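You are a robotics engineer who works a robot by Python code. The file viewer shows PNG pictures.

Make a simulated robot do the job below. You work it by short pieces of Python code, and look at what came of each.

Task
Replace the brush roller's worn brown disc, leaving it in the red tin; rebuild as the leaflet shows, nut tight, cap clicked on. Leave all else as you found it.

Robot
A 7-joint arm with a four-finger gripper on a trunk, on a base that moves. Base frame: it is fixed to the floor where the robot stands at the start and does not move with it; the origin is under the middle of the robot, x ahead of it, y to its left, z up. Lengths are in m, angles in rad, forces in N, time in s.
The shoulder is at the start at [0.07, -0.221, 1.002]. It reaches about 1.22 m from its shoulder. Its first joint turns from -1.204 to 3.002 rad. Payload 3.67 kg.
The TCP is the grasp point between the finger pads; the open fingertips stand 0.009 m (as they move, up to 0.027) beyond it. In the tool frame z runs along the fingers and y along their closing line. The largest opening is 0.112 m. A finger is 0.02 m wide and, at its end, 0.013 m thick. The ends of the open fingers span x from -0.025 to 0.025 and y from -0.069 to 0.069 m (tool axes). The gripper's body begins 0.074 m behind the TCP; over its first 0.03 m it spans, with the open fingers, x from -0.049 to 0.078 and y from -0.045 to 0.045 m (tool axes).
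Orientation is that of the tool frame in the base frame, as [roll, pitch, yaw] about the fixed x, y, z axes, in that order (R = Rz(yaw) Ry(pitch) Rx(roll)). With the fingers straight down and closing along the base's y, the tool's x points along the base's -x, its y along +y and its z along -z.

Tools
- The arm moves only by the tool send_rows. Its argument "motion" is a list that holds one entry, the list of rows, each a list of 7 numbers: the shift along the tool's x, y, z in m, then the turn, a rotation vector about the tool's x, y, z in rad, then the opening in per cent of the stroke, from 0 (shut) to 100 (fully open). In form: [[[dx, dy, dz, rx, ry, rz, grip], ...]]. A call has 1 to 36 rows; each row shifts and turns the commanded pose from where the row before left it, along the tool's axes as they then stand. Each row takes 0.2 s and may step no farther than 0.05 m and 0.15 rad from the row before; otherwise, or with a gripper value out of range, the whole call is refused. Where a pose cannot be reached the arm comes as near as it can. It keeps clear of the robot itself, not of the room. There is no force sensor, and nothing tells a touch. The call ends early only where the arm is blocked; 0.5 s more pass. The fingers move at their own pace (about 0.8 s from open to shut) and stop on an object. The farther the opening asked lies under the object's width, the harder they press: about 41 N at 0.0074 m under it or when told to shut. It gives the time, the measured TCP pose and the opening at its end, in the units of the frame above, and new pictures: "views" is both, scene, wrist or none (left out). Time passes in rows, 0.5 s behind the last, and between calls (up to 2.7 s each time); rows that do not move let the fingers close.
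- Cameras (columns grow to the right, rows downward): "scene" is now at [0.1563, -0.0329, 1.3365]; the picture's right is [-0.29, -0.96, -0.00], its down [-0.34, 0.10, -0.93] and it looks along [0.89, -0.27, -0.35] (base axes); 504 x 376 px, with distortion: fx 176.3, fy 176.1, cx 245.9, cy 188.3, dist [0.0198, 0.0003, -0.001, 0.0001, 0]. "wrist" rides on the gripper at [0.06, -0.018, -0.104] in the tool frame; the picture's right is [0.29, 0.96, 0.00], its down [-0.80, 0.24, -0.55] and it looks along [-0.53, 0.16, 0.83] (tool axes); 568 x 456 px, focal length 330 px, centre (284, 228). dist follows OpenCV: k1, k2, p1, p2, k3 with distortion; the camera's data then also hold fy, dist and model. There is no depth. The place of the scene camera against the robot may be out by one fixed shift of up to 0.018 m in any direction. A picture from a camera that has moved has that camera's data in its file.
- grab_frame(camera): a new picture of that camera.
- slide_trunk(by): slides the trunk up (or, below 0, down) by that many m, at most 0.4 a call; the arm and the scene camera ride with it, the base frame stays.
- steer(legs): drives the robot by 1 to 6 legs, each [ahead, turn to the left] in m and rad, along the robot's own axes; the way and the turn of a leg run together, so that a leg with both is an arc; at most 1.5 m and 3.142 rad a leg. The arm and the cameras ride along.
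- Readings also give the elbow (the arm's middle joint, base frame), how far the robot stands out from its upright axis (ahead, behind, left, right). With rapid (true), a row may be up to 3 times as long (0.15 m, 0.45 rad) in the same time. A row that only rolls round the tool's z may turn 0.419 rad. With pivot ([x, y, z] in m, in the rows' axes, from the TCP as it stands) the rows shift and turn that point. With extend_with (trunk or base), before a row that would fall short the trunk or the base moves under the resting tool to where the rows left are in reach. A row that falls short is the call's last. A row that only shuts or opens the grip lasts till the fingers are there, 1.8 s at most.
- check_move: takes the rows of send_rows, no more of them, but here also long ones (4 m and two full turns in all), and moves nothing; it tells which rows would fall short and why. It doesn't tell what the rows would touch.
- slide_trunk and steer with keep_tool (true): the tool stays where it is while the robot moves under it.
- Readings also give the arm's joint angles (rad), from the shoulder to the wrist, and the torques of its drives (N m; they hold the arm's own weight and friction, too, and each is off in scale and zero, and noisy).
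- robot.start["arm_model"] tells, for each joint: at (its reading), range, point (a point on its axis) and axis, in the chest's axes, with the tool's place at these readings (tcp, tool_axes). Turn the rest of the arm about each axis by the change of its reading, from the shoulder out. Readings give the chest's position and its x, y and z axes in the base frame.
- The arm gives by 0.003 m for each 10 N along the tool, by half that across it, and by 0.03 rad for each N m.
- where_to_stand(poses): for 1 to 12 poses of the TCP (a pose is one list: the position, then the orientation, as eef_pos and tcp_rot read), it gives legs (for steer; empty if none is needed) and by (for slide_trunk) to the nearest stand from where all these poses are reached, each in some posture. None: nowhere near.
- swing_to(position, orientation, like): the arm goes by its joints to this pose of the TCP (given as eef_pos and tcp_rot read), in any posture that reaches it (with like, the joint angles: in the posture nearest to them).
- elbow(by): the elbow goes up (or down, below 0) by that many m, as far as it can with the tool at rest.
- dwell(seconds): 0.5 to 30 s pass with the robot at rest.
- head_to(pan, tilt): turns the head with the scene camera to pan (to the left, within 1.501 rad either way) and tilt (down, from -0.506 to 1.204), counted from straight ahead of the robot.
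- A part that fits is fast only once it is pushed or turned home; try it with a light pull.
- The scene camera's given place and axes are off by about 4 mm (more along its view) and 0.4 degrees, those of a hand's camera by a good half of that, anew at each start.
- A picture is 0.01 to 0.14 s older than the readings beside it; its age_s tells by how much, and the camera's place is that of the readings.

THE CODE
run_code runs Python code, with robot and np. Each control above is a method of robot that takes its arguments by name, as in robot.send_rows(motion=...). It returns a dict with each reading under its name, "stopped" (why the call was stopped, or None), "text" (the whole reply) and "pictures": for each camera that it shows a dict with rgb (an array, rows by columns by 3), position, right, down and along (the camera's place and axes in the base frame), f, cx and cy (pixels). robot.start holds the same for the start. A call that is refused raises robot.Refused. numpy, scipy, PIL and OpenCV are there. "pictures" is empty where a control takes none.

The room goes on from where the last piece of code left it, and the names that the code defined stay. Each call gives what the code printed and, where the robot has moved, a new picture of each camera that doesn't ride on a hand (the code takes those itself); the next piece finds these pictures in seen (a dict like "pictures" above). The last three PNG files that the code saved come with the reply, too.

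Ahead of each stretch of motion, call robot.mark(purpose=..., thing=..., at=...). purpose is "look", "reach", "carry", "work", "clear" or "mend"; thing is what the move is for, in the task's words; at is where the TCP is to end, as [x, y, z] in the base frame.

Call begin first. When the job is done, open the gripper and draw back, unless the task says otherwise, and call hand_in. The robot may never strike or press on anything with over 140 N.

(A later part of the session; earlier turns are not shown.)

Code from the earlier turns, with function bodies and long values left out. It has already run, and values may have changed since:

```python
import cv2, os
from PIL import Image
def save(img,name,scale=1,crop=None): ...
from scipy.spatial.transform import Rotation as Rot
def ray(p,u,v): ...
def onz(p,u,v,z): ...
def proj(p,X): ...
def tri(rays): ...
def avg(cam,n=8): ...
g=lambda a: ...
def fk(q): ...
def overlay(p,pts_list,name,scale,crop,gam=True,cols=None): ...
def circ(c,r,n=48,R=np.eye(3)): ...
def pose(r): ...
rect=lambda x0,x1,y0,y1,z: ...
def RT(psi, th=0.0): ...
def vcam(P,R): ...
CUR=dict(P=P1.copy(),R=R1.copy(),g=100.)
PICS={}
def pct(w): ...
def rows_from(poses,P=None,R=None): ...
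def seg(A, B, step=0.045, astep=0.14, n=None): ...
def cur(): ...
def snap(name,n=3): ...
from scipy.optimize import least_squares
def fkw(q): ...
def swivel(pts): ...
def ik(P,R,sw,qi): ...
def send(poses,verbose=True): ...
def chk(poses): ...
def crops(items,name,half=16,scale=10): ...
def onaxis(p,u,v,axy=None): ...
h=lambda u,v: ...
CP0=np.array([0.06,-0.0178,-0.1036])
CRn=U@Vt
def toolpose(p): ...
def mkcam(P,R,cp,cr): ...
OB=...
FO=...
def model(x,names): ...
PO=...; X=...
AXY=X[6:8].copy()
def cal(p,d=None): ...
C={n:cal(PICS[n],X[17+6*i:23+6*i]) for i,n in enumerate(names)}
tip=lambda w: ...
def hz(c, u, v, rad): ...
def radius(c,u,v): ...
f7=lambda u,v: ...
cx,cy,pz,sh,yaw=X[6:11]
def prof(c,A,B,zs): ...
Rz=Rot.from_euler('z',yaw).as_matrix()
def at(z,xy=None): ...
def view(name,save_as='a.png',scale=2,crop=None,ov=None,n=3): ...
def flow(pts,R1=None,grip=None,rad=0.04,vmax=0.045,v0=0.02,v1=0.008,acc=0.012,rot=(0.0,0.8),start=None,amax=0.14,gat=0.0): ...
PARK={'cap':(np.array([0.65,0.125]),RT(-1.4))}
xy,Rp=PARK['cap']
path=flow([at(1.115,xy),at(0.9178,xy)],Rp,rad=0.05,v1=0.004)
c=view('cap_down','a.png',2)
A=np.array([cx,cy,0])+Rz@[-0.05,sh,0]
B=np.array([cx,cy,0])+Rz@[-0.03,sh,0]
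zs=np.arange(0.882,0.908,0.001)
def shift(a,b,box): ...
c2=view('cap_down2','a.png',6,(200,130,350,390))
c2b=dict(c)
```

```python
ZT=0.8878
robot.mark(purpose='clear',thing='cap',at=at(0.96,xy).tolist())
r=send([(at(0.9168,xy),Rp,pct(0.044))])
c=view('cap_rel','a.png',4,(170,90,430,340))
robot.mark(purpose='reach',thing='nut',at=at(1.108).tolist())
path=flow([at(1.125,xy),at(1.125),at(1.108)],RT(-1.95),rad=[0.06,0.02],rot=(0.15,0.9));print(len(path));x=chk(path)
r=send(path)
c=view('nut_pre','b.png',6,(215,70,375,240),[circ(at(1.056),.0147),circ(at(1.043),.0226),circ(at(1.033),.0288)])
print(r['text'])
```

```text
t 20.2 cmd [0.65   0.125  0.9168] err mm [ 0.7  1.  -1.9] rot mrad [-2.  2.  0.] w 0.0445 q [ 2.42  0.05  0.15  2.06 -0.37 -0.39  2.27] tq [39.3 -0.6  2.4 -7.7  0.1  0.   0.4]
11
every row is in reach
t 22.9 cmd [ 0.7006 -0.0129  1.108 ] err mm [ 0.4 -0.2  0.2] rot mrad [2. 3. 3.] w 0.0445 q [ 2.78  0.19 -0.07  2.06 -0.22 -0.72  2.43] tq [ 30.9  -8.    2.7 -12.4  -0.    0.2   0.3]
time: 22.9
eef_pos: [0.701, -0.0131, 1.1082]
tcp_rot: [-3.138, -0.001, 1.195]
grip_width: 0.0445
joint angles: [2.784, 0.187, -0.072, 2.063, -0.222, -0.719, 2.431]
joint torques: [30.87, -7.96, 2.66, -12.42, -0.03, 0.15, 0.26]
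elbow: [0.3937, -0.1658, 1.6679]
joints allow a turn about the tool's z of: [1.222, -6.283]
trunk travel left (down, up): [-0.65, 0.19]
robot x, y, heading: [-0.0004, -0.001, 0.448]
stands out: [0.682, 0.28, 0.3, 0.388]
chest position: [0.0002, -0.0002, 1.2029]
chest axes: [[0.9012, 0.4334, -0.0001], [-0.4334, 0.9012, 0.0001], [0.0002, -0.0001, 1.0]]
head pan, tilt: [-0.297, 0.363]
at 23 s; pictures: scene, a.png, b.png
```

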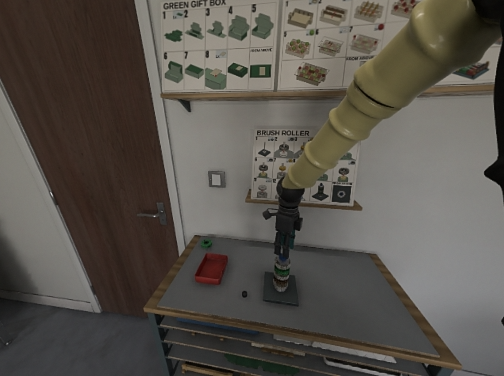

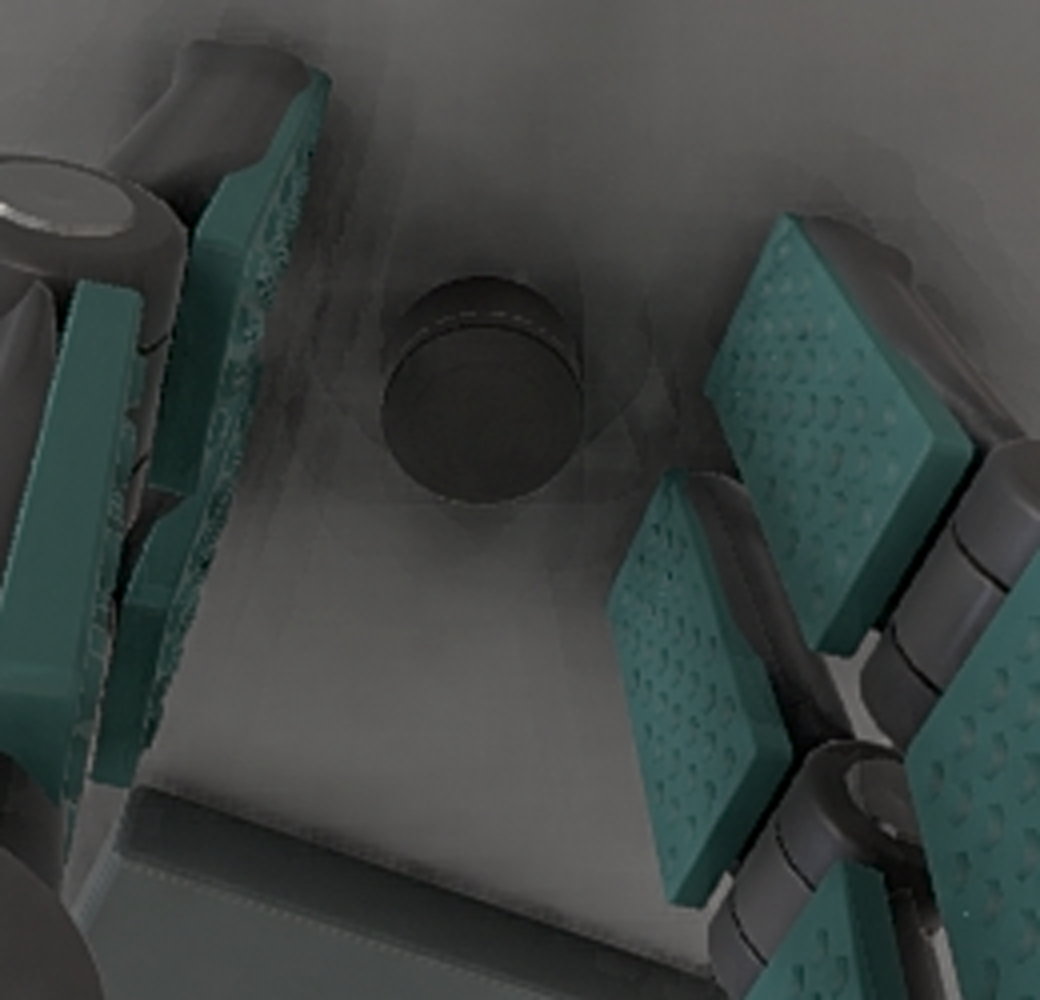

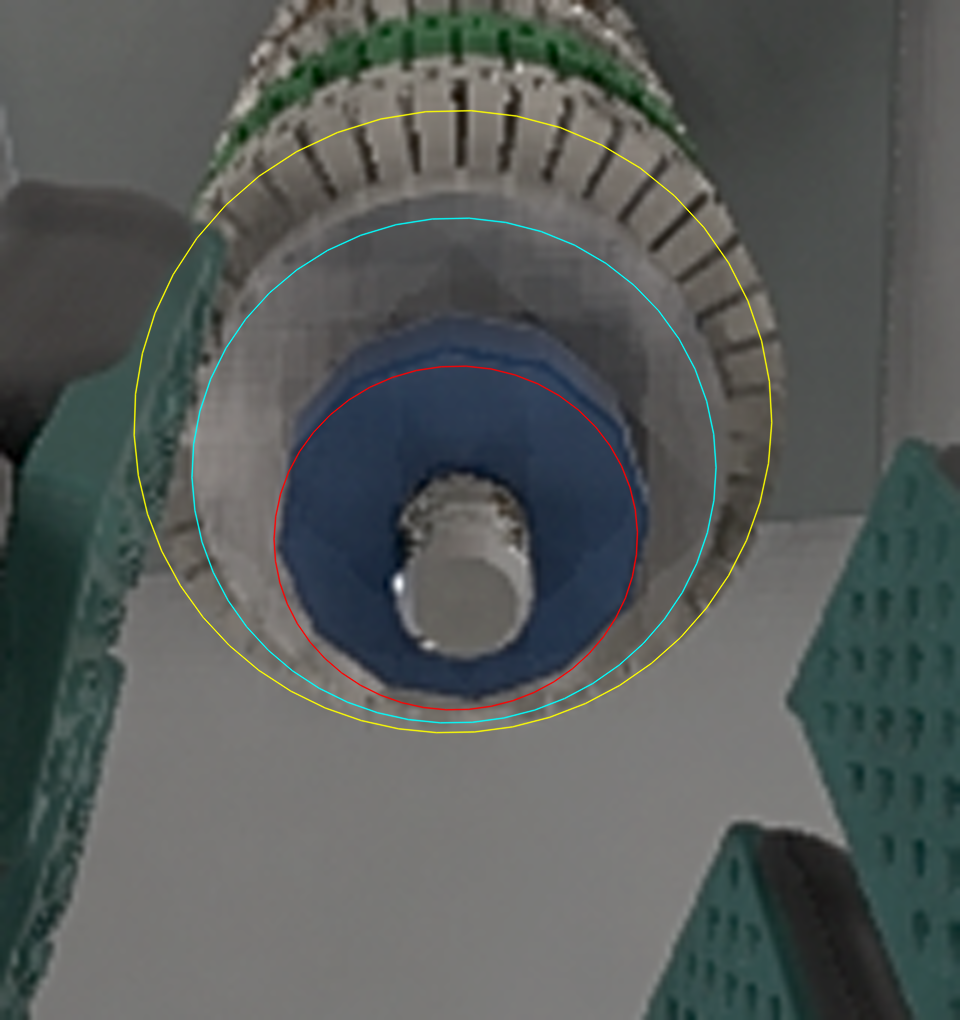

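```python
c=C['nut_pre']
def corners():
    cx,cy,pz,s_,yaw=X[6:11];Rz=Rot.from_euler('z',yaw).as_matrix()
    return {k:np.array([cx,cy,pz])+Rz@np.array([i*s_,j*s_,0]) for k,(i,j) in dict(FR=(-1,-1),BR=(1,-1),FL=(-1,1),BL=(1,1)).items()}
K=corners()
overlay(c,[[K[k] for k in ('FR','BR','BL','FL','FR')]],'a.png',2,(0,0,568,456))
print({k:proj(c,v).round(1) for k,v in K.items()})
save(g(g(c['rgb'])),'b.png',14,(255,115,330,195))
w=PICS['nut_pre'];print(c['P'],w['meas'][0],toolpose(w))
```

```text
{'FR': array([[229.1, 166.8]]), 'BR': array([[359.1, 156. ]]), 'FL': array([[199.5,  13.9]]), 'BL': array([[365.3,  -4.1]])}
[ 0.7006 -0.0125  1.1079] [ 0.701  -0.0131  1.1082] (array([ 0.7006, -0.0125,  1.1079]), array([[ 0.3679,  0.9299, -0.0019],
       [ 0.9299, -0.3679,  0.0014],
       [ 0.0006, -0.0023, -1.    ]]))
at 23 s; pictures: a.png, b.png
```

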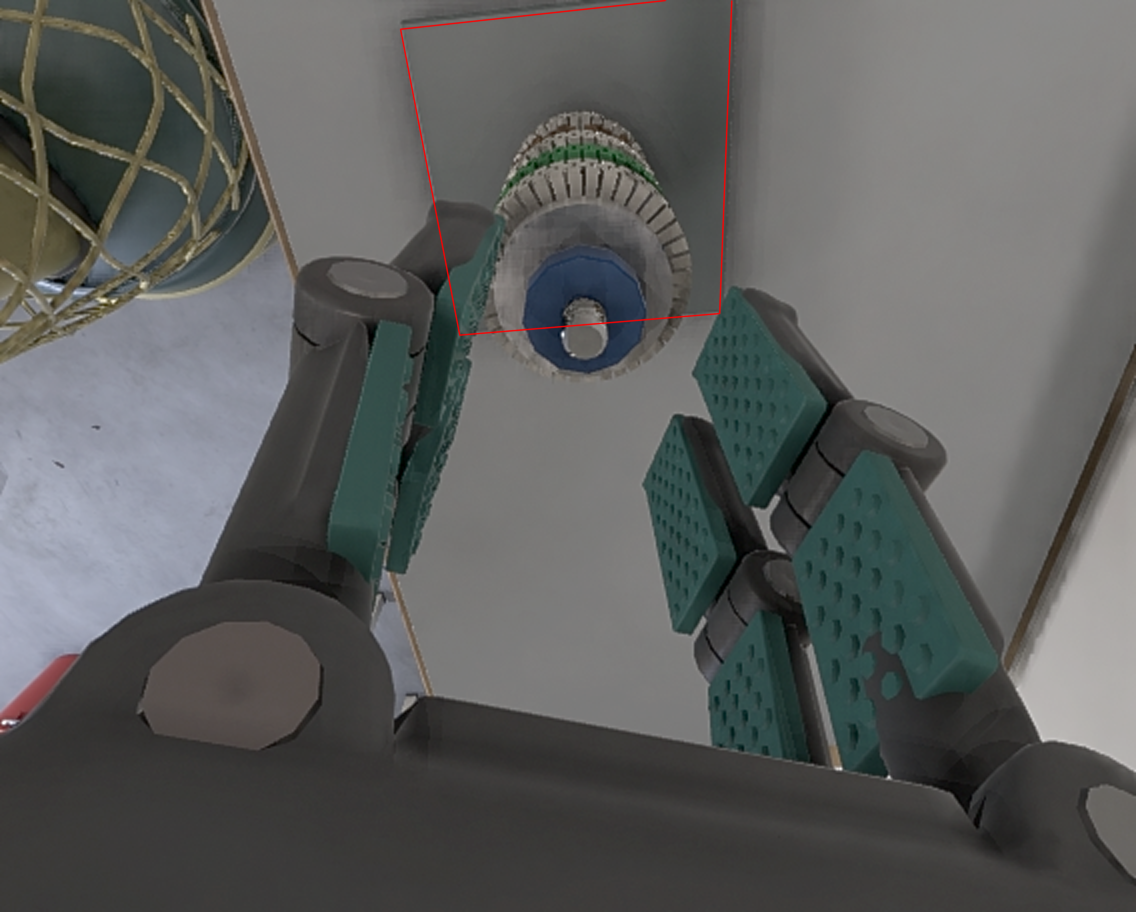

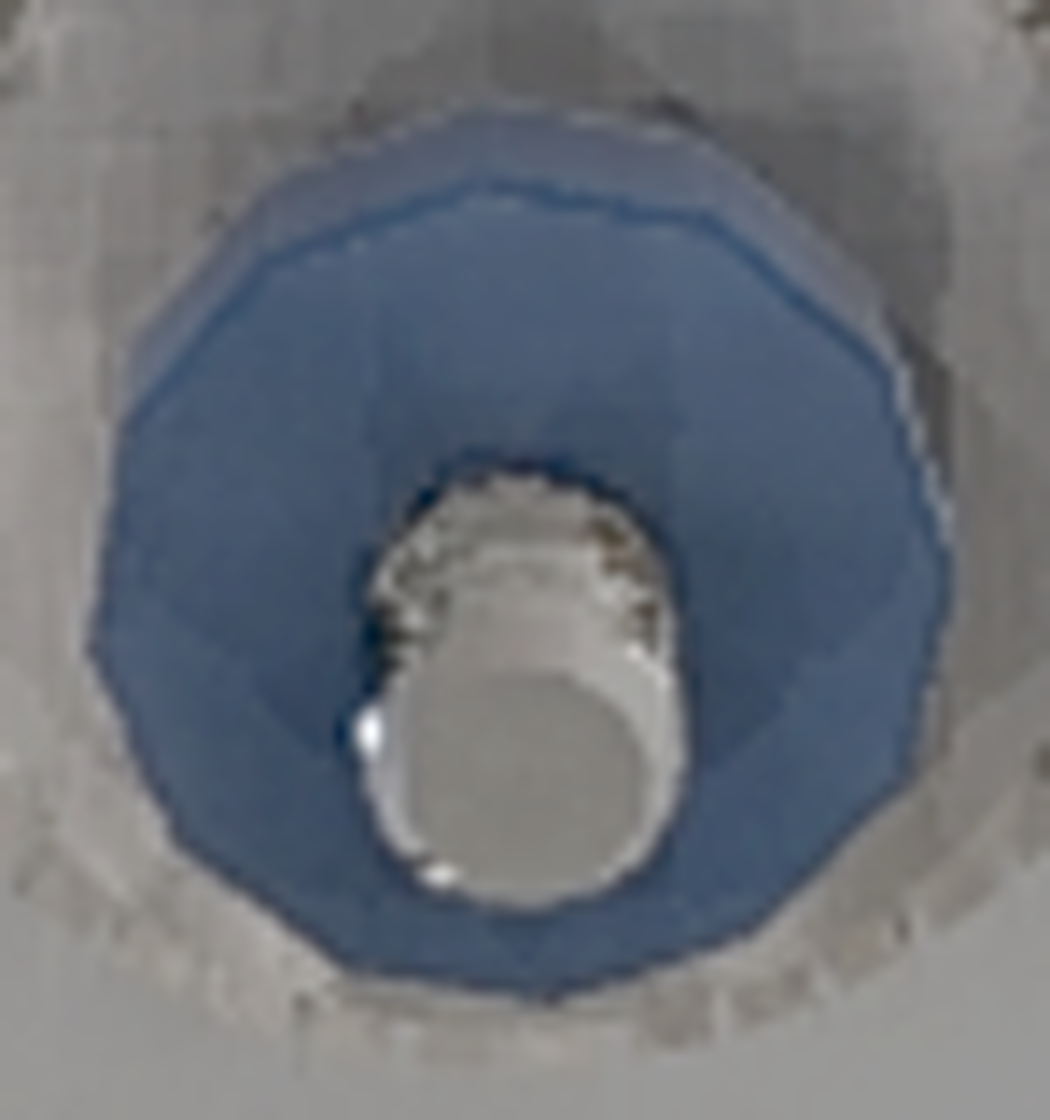

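```python
f14=lambda o,u,v:(o[0]+u/14-.5,o[1]+v/14-.5)
OB['nut_pre']=[('FL',200.8,11.5),('BR',360.5,156),('sp',*f14((255,115),528,785))]+[('n',*f14((255,115),u,v)) for u,v in [(484,186),(710,218),(884,372),(950,572),(910,778),(755,935),(540,1000),(338,968),(172,832),(92,645),(122,430),(270,262)]]
OB['w4']=OB['w4'][:3]+[('n',*f14((258,122),u,v)) for u,v in [(510,165),(712,212),(858,385),(893,575),(297,210),(130,365),(76,540)]]
OB['cap_pre']=[('BL',170+866/4-.5,90+163/4-.5),('cap',170+489/4-.5,90+416/4-.5)]
NP=21
def model(x,names):
    cp=CP0+x[0:3];cr=Rot.from_rotvec(x[3:6]).as_matrix()@CRn
    cx,cy,pz,s,yaw,capz,dy,t0,t1,a,b,nz,nr,nph,spz=x[6:NP]
    Rz=Rot.from_euler('z',yaw).as_matrix()
    pts={k:np.array([cx,cy,pz])+Rz@np.array([i*s,j*s,0]) for k,(i,j) in dict(FR=(-1,-1),BR=(1,-1),FL=(-1,1),BL=(1,1)).items()};pts['cap']=np.array([cx,cy,capz]);pts['sp']=np.array([cx,cy,spz])
    an=nph+np.arange(12)*np.pi/6;NV=np.c_[cx+nr*np.cos(an),cy+nr*np.sin(an),nz+0*an]
    res=[x[0:3]/0.003,x[3:6]/0.005,[(t0-0.009)/0.001,(a-.025)/0.0007,(b-.005)/0.0007,(dy-0.0005)/0.001,(pz-0.8998)/0.001]]
    for i,n in enumerate(names):
        P,R=toolpose(PICS[n]);d=x[NP+6*i:NP+6+6*i]
        cam=mkcam(P+d[:3],Rot.from_rotvec(d[3:]).as_matrix()@R,cp,cr)
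        res+=[d[:3]/0.0005,d[3:]/0.002]
        for k,u,v in OB[n]:
            if k=='n':
                e=proj(cam,NV)+PO-[u,v];res.append(e[np.argmin((e**2).sum(1))]/0.6)
            else: res.append((proj(cam,pts[k])[0]+PO-[u,v])/0.5)
    cam=mkcam(np.zeros(3),np.eye(3),cp,cr)
    for k,sd,j,u,v in FO:
        res.append((proj(cam,[[a,b,-b,-a][j],sd*([.1119,.05][k]/2+dy),[t0,t1][k]])[0]+PO-[u,v])/0.8)
    return np.concatenate(res)
names=list(OB)
v=onz(C['nut_pre'],*f14((255,115),950,572),1.055);ph=np.arctan2(v[1]-AXY[1],v[0]-AXY[0])
x0=np.r_[X[:17],1.055,.0147,ph,1.068,np.zeros(6*len(names))]
s=least_squares(model,x0,args=(names,),x_scale=0.001);X=s.x
sd=np.sqrt(np.diag(np.linalg.inv(s.jac.T@s.jac)))
print(2*s.cost,len(s.fun)-len(X));print(X[:6],sd[:6]);print(X[6:NP]);print(sd[6:NP]);print(X[NP:].reshape(-1,6))
CP=CP0+X[:3];CRm=Rot.from_rotvec(X[3:6]).as_matrix()@CRn;AXY=X[6:8].copy()
for i,n in enumerate(names): C[n]=cal(PICS[n],X[NP+6*i:NP+6+6*i])
c3=C['w3']
for n,uv,rad in [('cap top',(418,932),.0098),('cap bottom',(405,843),.0098),('nut top',(395,775),.0142),('nut bot',(393,718),.0142),('washer top',(385,622),.0228),('washer bot',(383,585),.0228),('g3 top',(378,505),.0288),('g3 bot',(375,452),.0288),('green top',(368,405),.0288),('green bot',(362,342),.0288),('g2 top',(350,305),.0288),('g2 bot',(345,248),.0288),('brown bot',(330,188),.0275),('g1 top',(312,140),.0288),('g1 bot',(305,100),.0288)]: print(n,round(hz(c3,*f7(*uv),rad),4))
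print('nut bot',hz(C['nut_pre'],*f14((255,115),484,108),X[18]),hz(C['w4'],*f14((258,122),510,84),X[18]))
print([radius(C['nut_pre'],*f14((255,115),u,785)) for u in (362,408,650,688)])
```

```text
45.650093649863436 90
[-0.0021 -0.0021  0.0044  0.0039 -0.0024  0.0022] [0.0004 0.0003 0.001  0.0013 0.0018 0.0016]
[ 0.7012 -0.0125  0.9001  0.0643  0.0019  1.0726  0.0003  0.0088  0.0258
  0.0251  0.005   1.0553  0.0149  0.0102  1.07  ]
[0.0003 0.0003 0.0009 0.0002 0.0024 0.0009 0.0003 0.0008 0.0009 0.0002
 0.0001 0.001  0.0001 0.0053 0.0012]
[[-0.0002  0.0001  0.0001  0.0009  0.0008  0.0004]
 [-0.0001 -0.0002 -0.     -0.0009  0.0003 -0.0003]
 [-0.0002 -0.0001 -0.      0.0001  0.0011  0.0007]
 [ 0.0004  0.0009 -0.     -0.0008 -0.0011 -0.0011]
 [-0.     -0.0006 -0.0001  0.0012  0.0011  0.002 ]
 [ 0.0001 -0.0001 -0.0001 -0.0011 -0.0008 -0.0007]]
cap top 1.0733
cap bottom 1.0605
nut top 1.0554
nut bot 1.0461
washer top 1.0416
washer bot 1.0348
g3 top 1.0288
g3 bot 1.0178
green top 1.0072
green bot 0.9918
g2 top 0.982
g2 bot 0.9656
brown bot 0.9435
g1 top 0.9299
g1 bot 0.9147
nut bot 1.0467737614432704 1.0468183816602168
[np.float64(-0.005213556047036486), np.float64(-0.0037476756771504614), np.float64(0.0039584228561478285), np.float64(0.005152355334803953)]
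at 23 s; pictures: none, as the robot has not moved
```

```python
PSI_N=-2.084;ZN=1.0748
robot.mark(purpose='reach',thing='nut',at=at(ZN).tolist())
Rn=RT(PSI_N)
path=flow([at(ZN)],Rn,v0=0.015,v1=0.006,rot=(0,0.6))+[(at(ZN),Rn,0)]
r=send(path)
c=view('nut_grip','a.png',4,(170,50,430,300),[circ(at(1.0553),.0149),circ(at(1.0416),.0226),circ(at(1.07),.0039)])
print(r['text'])
def turn(psi0,psi1,z0,z1,gr,step=0.4,xy=None):
    n=int(np.ceil(abs(psi1-psi0)/step));return [(at(z0+(z1-z0)*k/n,xy),RT(psi0+(psi1-psi0)*k/n),gr) for k in range(1,n+1)]
x=chk(turn(PSI_N,PSI_N+6.28,ZN,ZN+0.003,0))
```

```text
t 24.9 cmd [ 0.7012 -0.0125  1.0748] err mm [-0.1  0.1  1.2] rot mrad [ 5.  3. -1.] w 0.0267 q [ 2.73  0.16 -0.09  2.08 -0.17 -0.65  2.52] tq [ 31.3  -7.1   1.6 -12.1  -0.    0.3   0.3]
time: 24.9
eef_pos: [0.7011, -0.0124, 1.076]
tcp_rot: [-3.137, -0.003, 1.057]
grip_width: 0.0267
joint angles: [2.73, 0.157, -0.094, 2.075, -0.168, -0.649, 2.519]
joint torques: [31.34, -7.08, 1.65, -12.13, -0.04, 0.32, 0.31]
elbow: [0.4103, -0.1396, 1.6572]
joints allow a turn about the tool's z of: [1.047, -6.283]
trunk travel left (down, up): [-0.65, 0.19]
robot x, y, heading: [-0.0004, -0.001, 0.448]
stands out: [0.688, 0.28, 0.3, 0.374]
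chest position: [0.0002, -0.0002, 1.2027]
chest axes: [[0.9012, 0.4335, -0.0001], [-0.4335, 0.9012, 0.0001], [0.0002, -0.0001, 1.0]]
head pan, tilt: [-0.297, 0.363]
every row is in reach
at 25 s; pictures: scene, a.png
```

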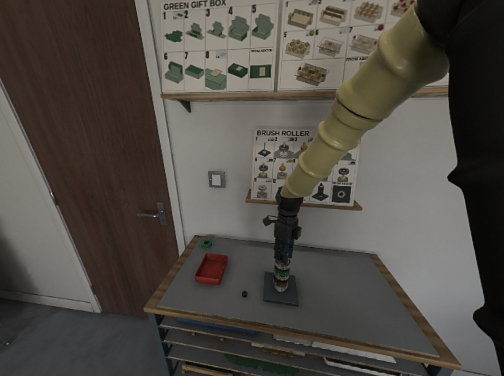

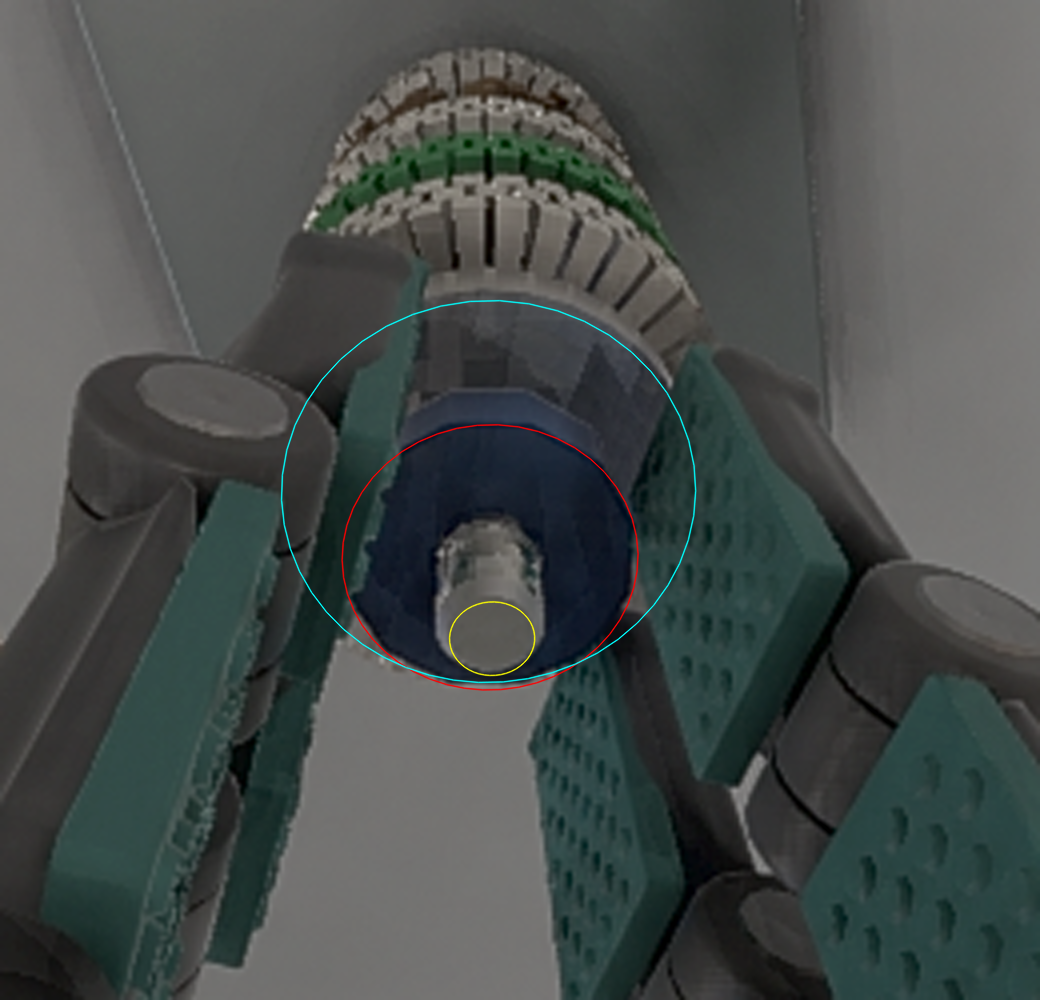

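```python
robot.mark(purpose='work',thing='nut',at=at(ZN+0.0005).tolist())
path=turn(PSI_N,PSI_N+0.3,ZN,ZN+0.0001,0,0.15)+turn(PSI_N+.3,PSI_N+1.2,ZN+.0001,ZN+0.0005,0,0.3)
r=send(path)
K=corners();PL=[K[k] for k in ('FR','BR','BL','FL','FR')]
c=view('nut_t1','a.png',4,(170,0,430,280),[circ(at(1.0553),.0149),circ(at(1.0416),.0226),circ(at(1.07),.0039),PL])
```

```text
t 26.6 cmd [ 0.7012 -0.0125  1.0753] err mm [0.3 0.3 1. ] rot mrad [-0.  0.  0.] w 0.0267 q [ 2.73  0.42  0.09  2.08 -0.63 -0.76  1.73] tq [ 32.2 -13.9   6.2 -10.2   0.3  -0.3   0.1]
at 27 s; pictures: scene, a.png
```

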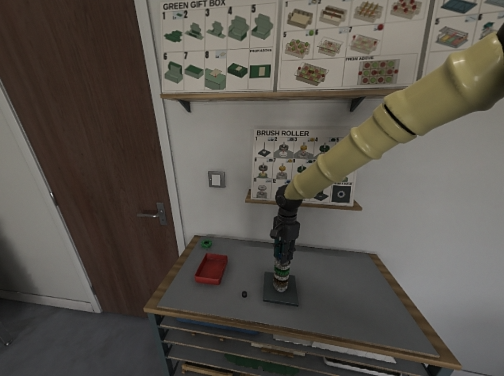

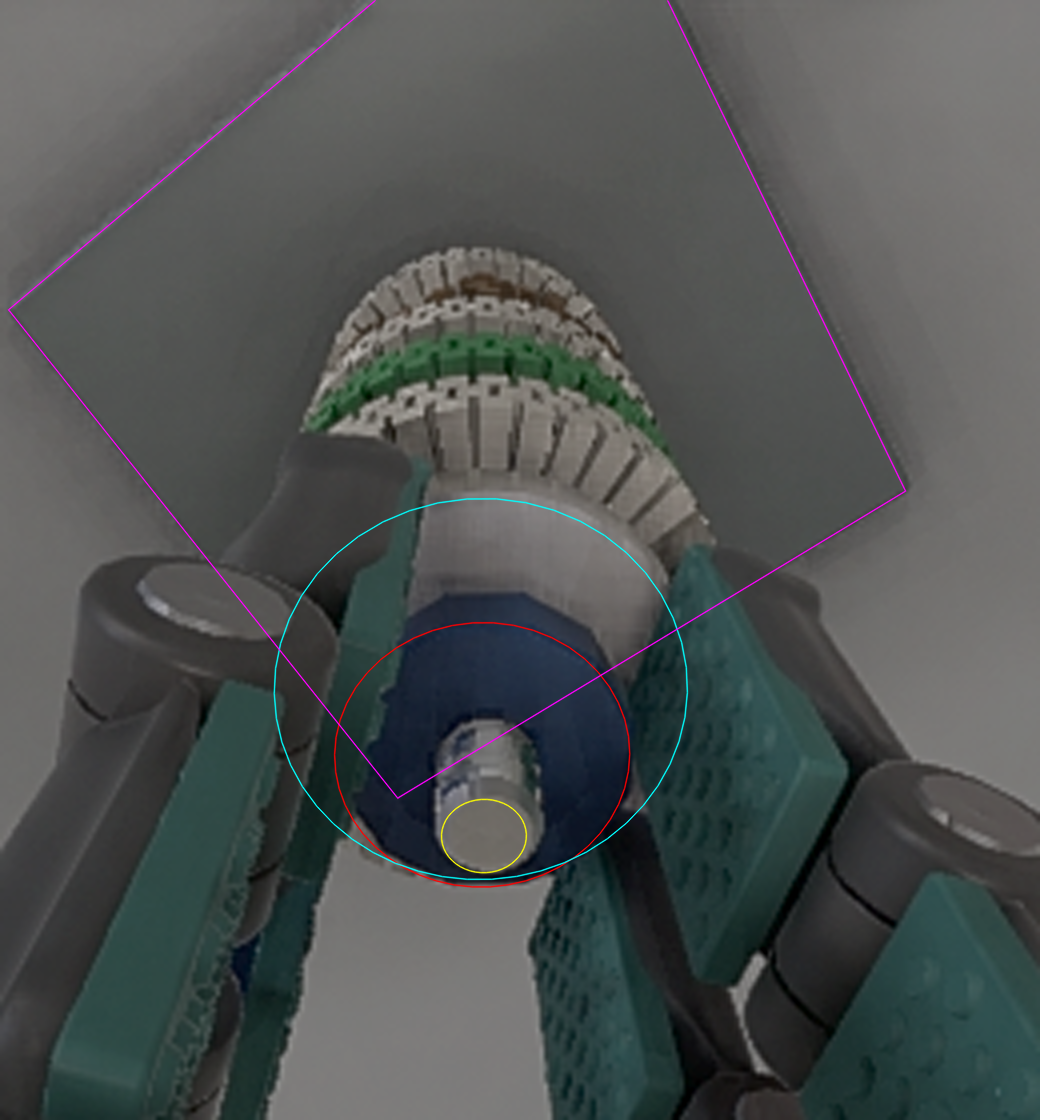

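```python
robot.mark(purpose='work',thing='nut',at=at(ZN+0.002).tolist())
r=send(turn(PSI_N+1.2,PSI_N+3.6,ZN+.0005,ZN+0.002,0,0.4))
c=view('nut_t2','a.png',4,(170,0,430,280),[circ(at(1.0553),.0149),circ(at(1.0416),.0226),circ(at(1.07),.0039),PL])
def strip(ns,name,box=(262,140,322,230),sc=6,gam=2):
    ims=[]
    for n in ns:
        a=C[n]['rgb'][box[1]:box[3],box[0]:box[2]]
        for i in range(gam):a=g(a)
        ims.append(cv2.resize(a,None,fx=sc,fy=sc,interpolation=cv2.INTER_CUBIC))
    Image.fromarray(np.hstack(ims)).save(name)
strip(['nut_grip','nut_t1','nut_t2'],'b.png',sc=8)
for n in ('nut_t1','nut_t2'): print(shift(C['nut_grip']['rgb'],C[n]['rgb'],(276,200,310,222)))
```

```text
t 28.5 cmd [ 0.7012 -0.0125  1.0768] err mm [-0.7  0.5 -0.2] rot mrad [-2. -3.  4.] w 0.0267 q [ 2.58  0.84  0.48  2.08 -1.1  -1.12 -0.3 ] tq [ 31.5 -18.2  11.9  -7.8   0.2  -0.4   0.4]
(array([-0.24,  0.43], dtype=float32), 0.862)
(array([-0.43,  0.05], dtype=float32), 0.881)
at 28 s; pictures: scene, a.png, b.png
```

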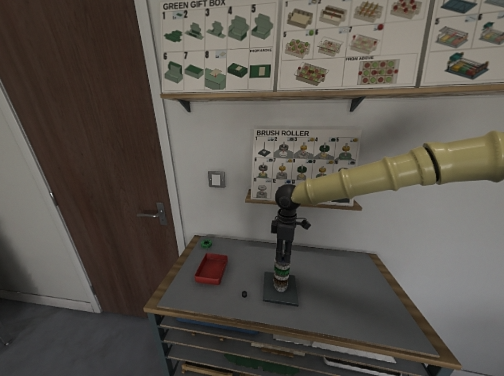

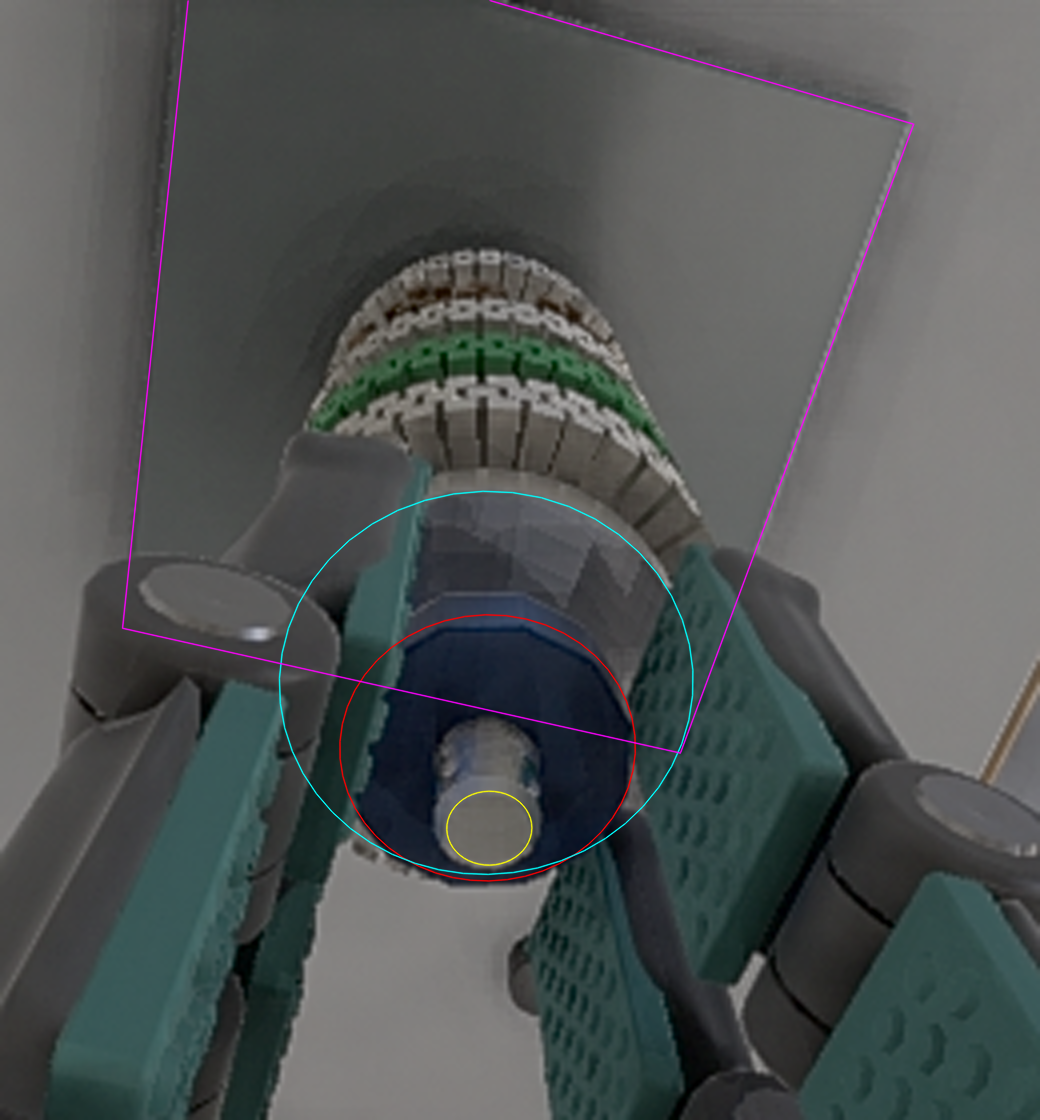

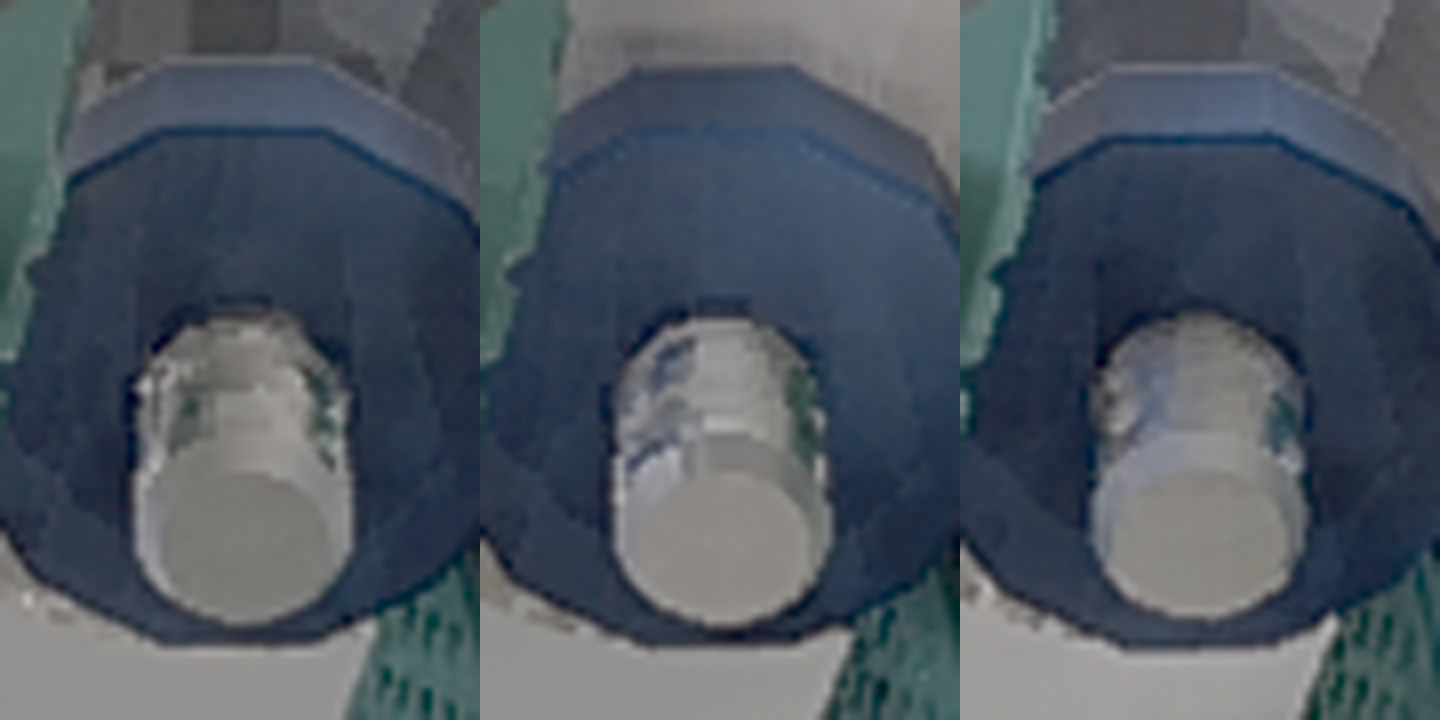

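```python
print(r['text'])
robot.mark(purpose='work',thing='nut',at=at(ZN+0.0045).tolist())
path=turn(PSI_N+3.6,PSI_N+2*np.pi,ZN+.002,ZN+0.0045,0,0.4);x=chk(path)
assert 'every row' in x['text']
r=send(path)
c=view('nut_t3','a.png',4,(170,0,430,280),[circ(at(1.0553),.0149),circ(at(1.0416),.0226),circ(at(1.07),.0039),PL])
strip(['nut_grip','nut_t2','nut_t3'],'b.png',sc=8);print(r['text'])
```

```text
time: 28.5
eef_pos: [0.7005, -0.012, 1.0766]
tcp_rot: [-3.138, -0.002, -1.622]
grip_width: 0.0267
joint angles: [2.585, 0.836, 0.475, 2.077, -1.105, -1.122, -0.295]
joint torques: [31.46, -18.18, 11.92, -7.8, 0.15, -0.38, 0.44]
elbow: [0.5224, -0.414, 1.4916]
joints allow a turn about the tool's z of: [4.712, -2.793]
trunk travel left (down, up): [-0.65, 0.19]
robot x, y, heading: [-0.0004, -0.001, 0.448]
stands out: [0.692, 0.28, 0.3, 0.695]
chest position: [0.0005, -0.0001, 1.2015]
chest axes: [[0.9013, 0.4333, -0.0003], [-0.4333, 0.9013, 0.0003], [0.0004, -0.0002, 1.0]]
head pan, tilt: [-0.297, 0.363]
every row is in reach
t 30.3 cmd [ 0.7012 -0.0125  1.0793] err mm [ 0.4  0.8 -3. ] rot mrad [0. 1. 0.] w 0.0267 q [ 2.38  1.01  0.78  2.08 -1.24 -1.34 -2.89] tq [ 34.9 -16.5  17.5  -8.7  -0.5  -0.4   0.3]
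time: 30.3
eef_pos: [0.7016, -0.0117, 1.0763]
tcp_rot: [-3.141, 0.0, 1.058]
grip_width: 0.0267
joint angles: [2.379, 1.011, 0.784, 2.075, -1.244, -1.335, -2.889]
joint torques: [34.89, -16.54, 17.51, -8.71, -0.51, -0.41, 0.31]
elbow: [0.5488, -0.457, 1.3969]
joints allow a turn about the tool's z of: [6.283, 0.0]
trunk travel left (down, up): [-0.65, 0.19]
robot x, y, heading: [-0.0004, -0.001, 0.448]
stands out: [0.689, 0.28, 0.3, 0.745]
chest position: [0.0007, -0.0, 1.2014]
chest axes: [[0.9012, 0.4334, -0.0005], [-0.4334, 0.9012, 0.0003], [0.0006, -0.0001, 1.0]]
head pan, tilt: [-0.297, 0.363]
at 30 s; pictures: scene, a.png, b.png
```

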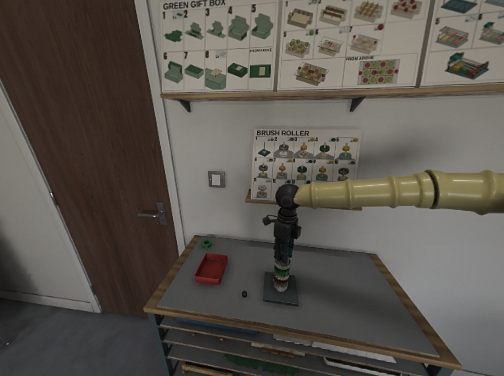

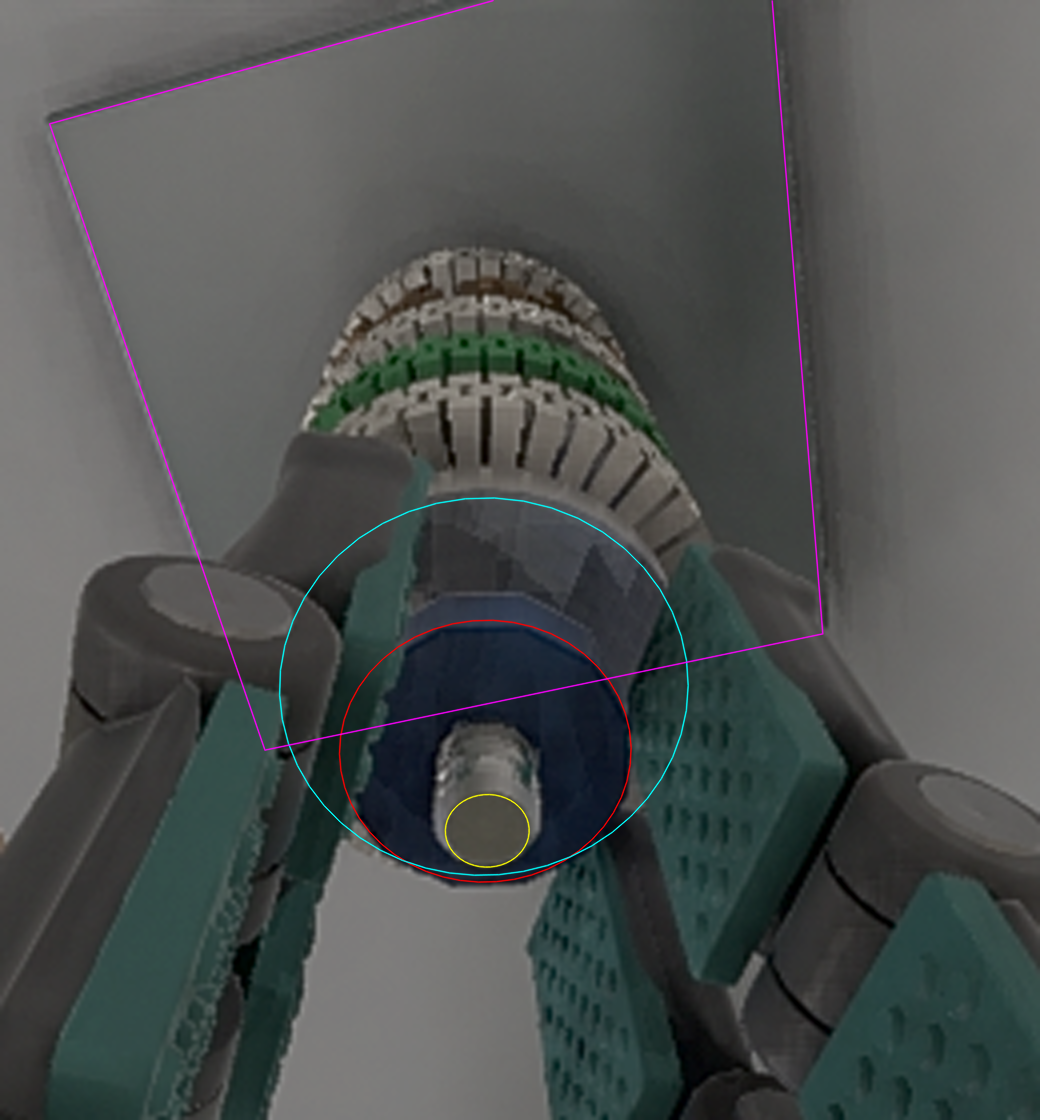

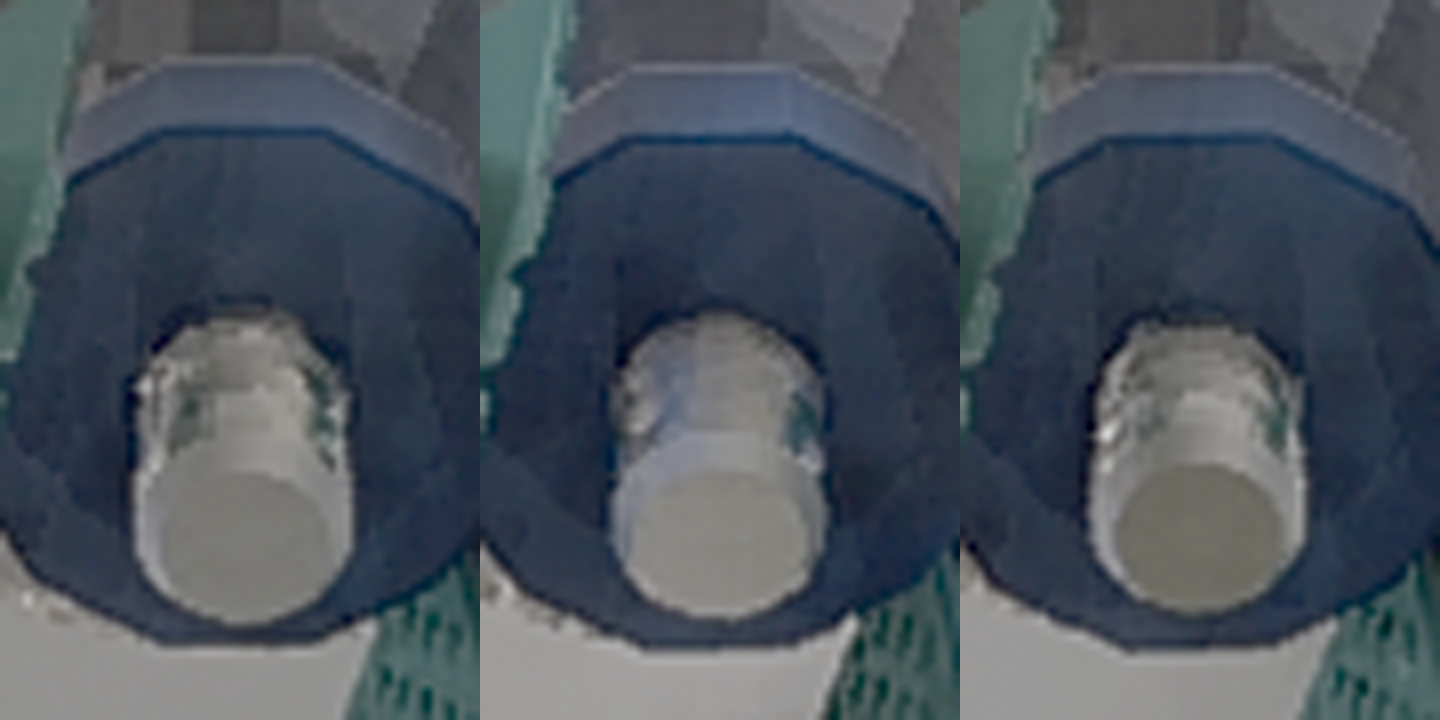

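```python
def tipc(n):
    # centre of the spindle's flat top, by its match with the first picture's outline
    a=C[n]['rgb'].astype(float);m=(a[...,0]>0.75*a[...,2])&(a.mean(2)>a[185:200,286:298].mean()*0.5)
    col=m[190:222,288:296];return 190+col.cumprod(0).sum(0).mean()
robot.mark(purpose='work',thing='nut',at=at(ZN+0.0045).tolist())
z1=ZN+0.0015;a1=PSI_N+2*np.pi
path=[(at(z1),RT(a1),0),(at(z1),RT(a1),pct(0.04))]+turn(a1,PSI_N,z1,z1,pct(0.04),0.415)+[(at(z1),RT(PSI_N),0)]
x=chk(path);assert 'every row' in x['text']
r=send(path);c=view('nut_g2')
r=send(turn(PSI_N,PSI_N+np.pi,z1+0.001,z1+0.00075+0.0025,0,0.4))
c=view('nut_t4','a.png',4,(170,0,430,280),[circ(at(1.0553),.0149),circ(at(1.0416),.0226),circ(at(1.07),.0039),PL])
strip(['nut_t3','nut_g2','nut_t4'],'b.png',sc=8)
```

```text
every row is in reach
t 35.0 cmd [ 0.7012 -0.0125  1.0763] err mm [ 0.9  0.4 -0.9] rot mrad [ 1.  0. -6.] w 0.0258 q [ 2.73  0.18 -0.08  2.08 -0.22 -0.65  2.57] tq [ 32.3  -7.7   0.6 -12.3  -0.3   0.1   0.4]
t 37.1 cmd [ 0.7012 -0.0125  1.0796] err mm [-1.2 -1.2 -2.2] rot mrad [-2. -5.  4.] w 0.0258 q [ 2.62  0.8   0.42  2.08 -1.07 -1.08  0.14] tq [ 34.7 -19.   16.3 -12.5  -0.3   0.4   0.4]
at 37 s; pictures: scene, a.png, b.png
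```

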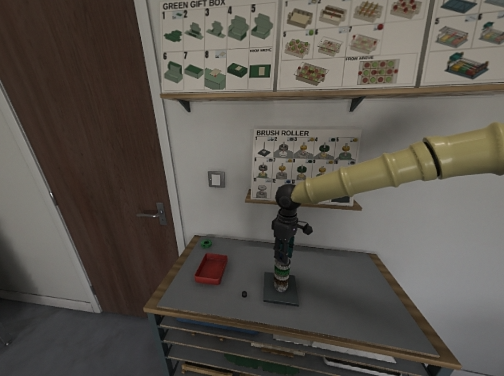

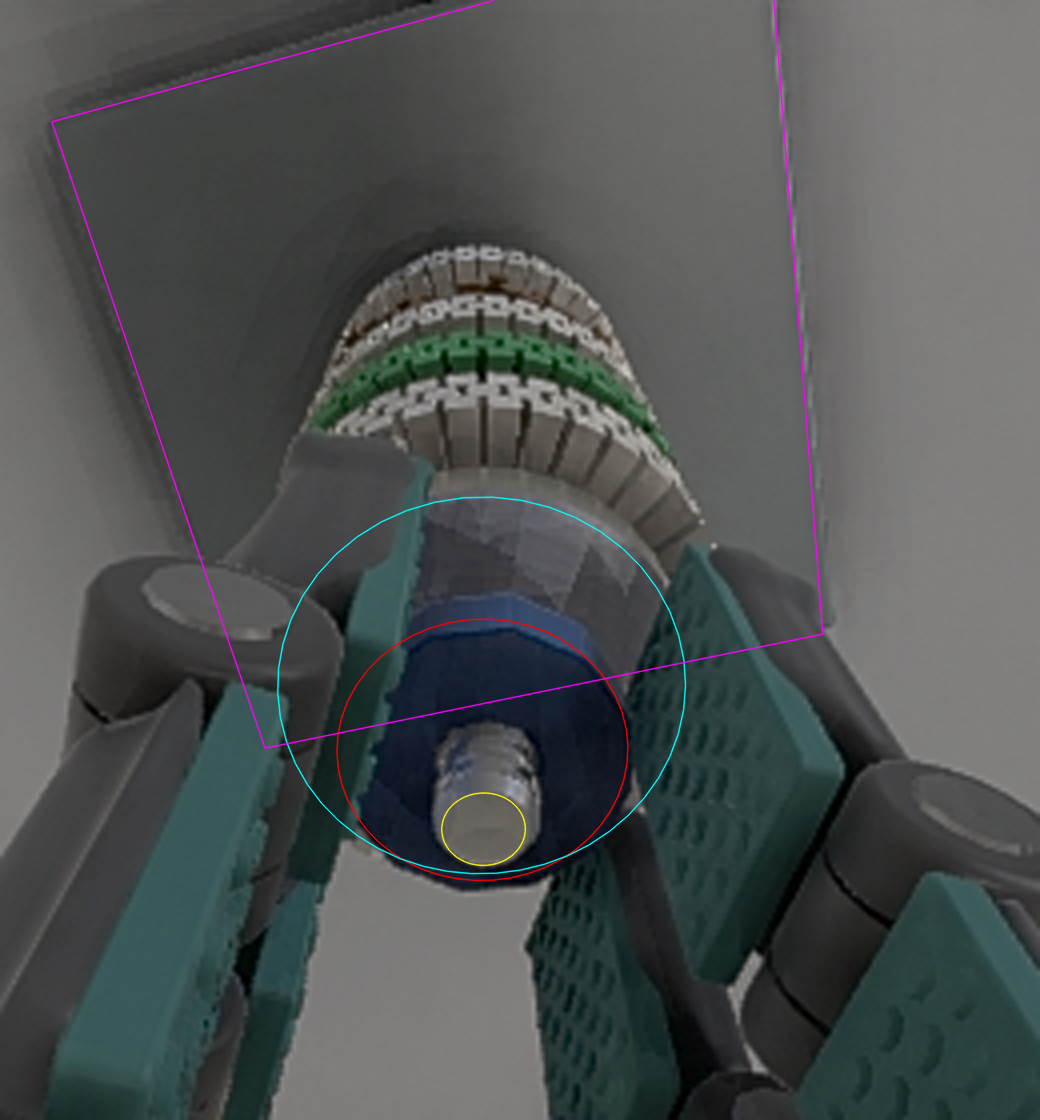

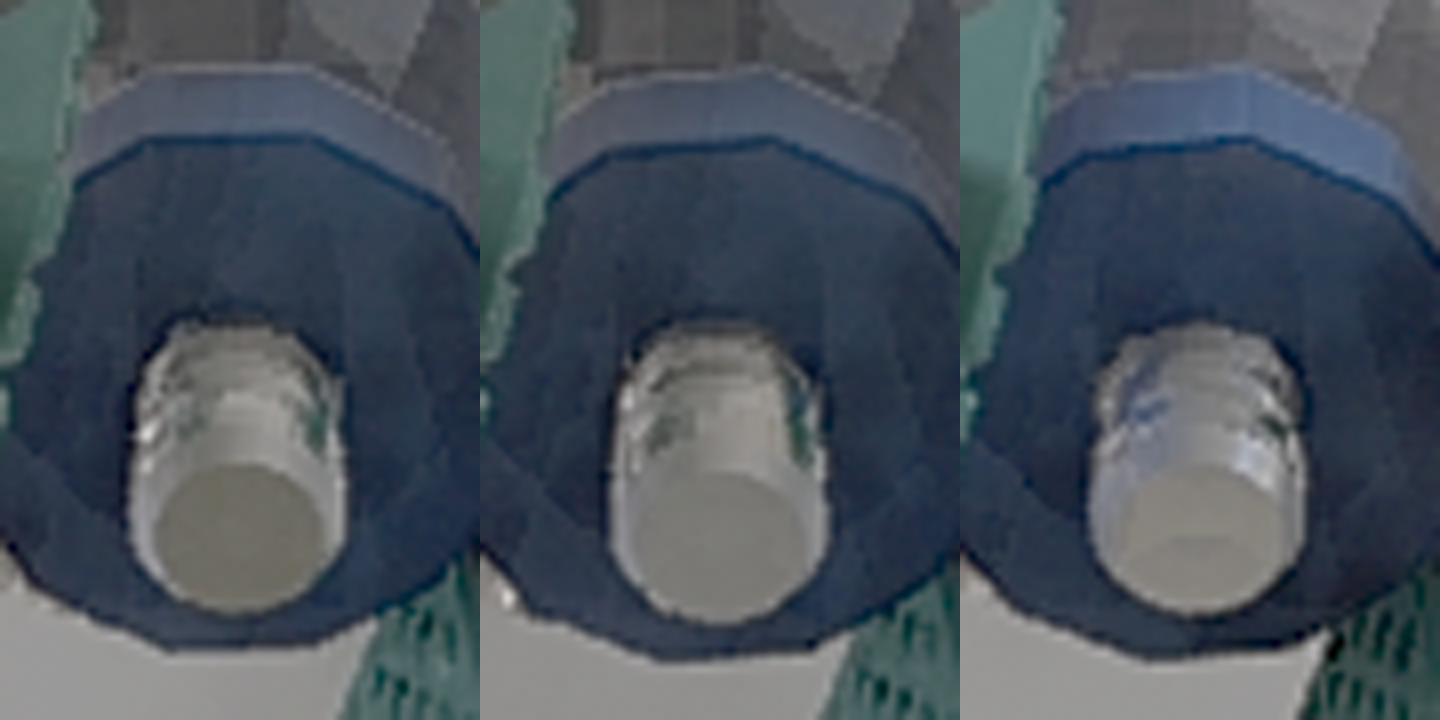

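```python
robot.mark(purpose='work',thing='nut',at=at(z1+0.0042).tolist())
path=turn(PSI_N+np.pi,PSI_N+2*np.pi,CUR['P'][2],z1+0.0015+0.0027,0,0.4)
x=chk(path);assert 'every row' in x['text']
r=send(path)
c=view('nut_t5','a.png',4,(170,0,430,280),[circ(at(1.0553),.0149),circ(at(1.0416),.0226),circ(at(1.07),.0039),PL])
strip(['nut_g2','nut_t4','nut_t5'],'b.png',sc=8)
```

```text
every row is in reach
t 39.2 cmd [ 0.7012 -0.0125  1.0805] err mm [-0.1 -0.1 -2.7] rot mrad [ 4.  3. -1.] w 0.0258 q [ 2.37  1.02  0.8   2.08 -1.25 -1.34 -2.89] tq [ 36.4 -18.1  19.4  -9.2  -1.    0.2   0.4]
at 39 s; pictures: scene, a.png, b.png
```

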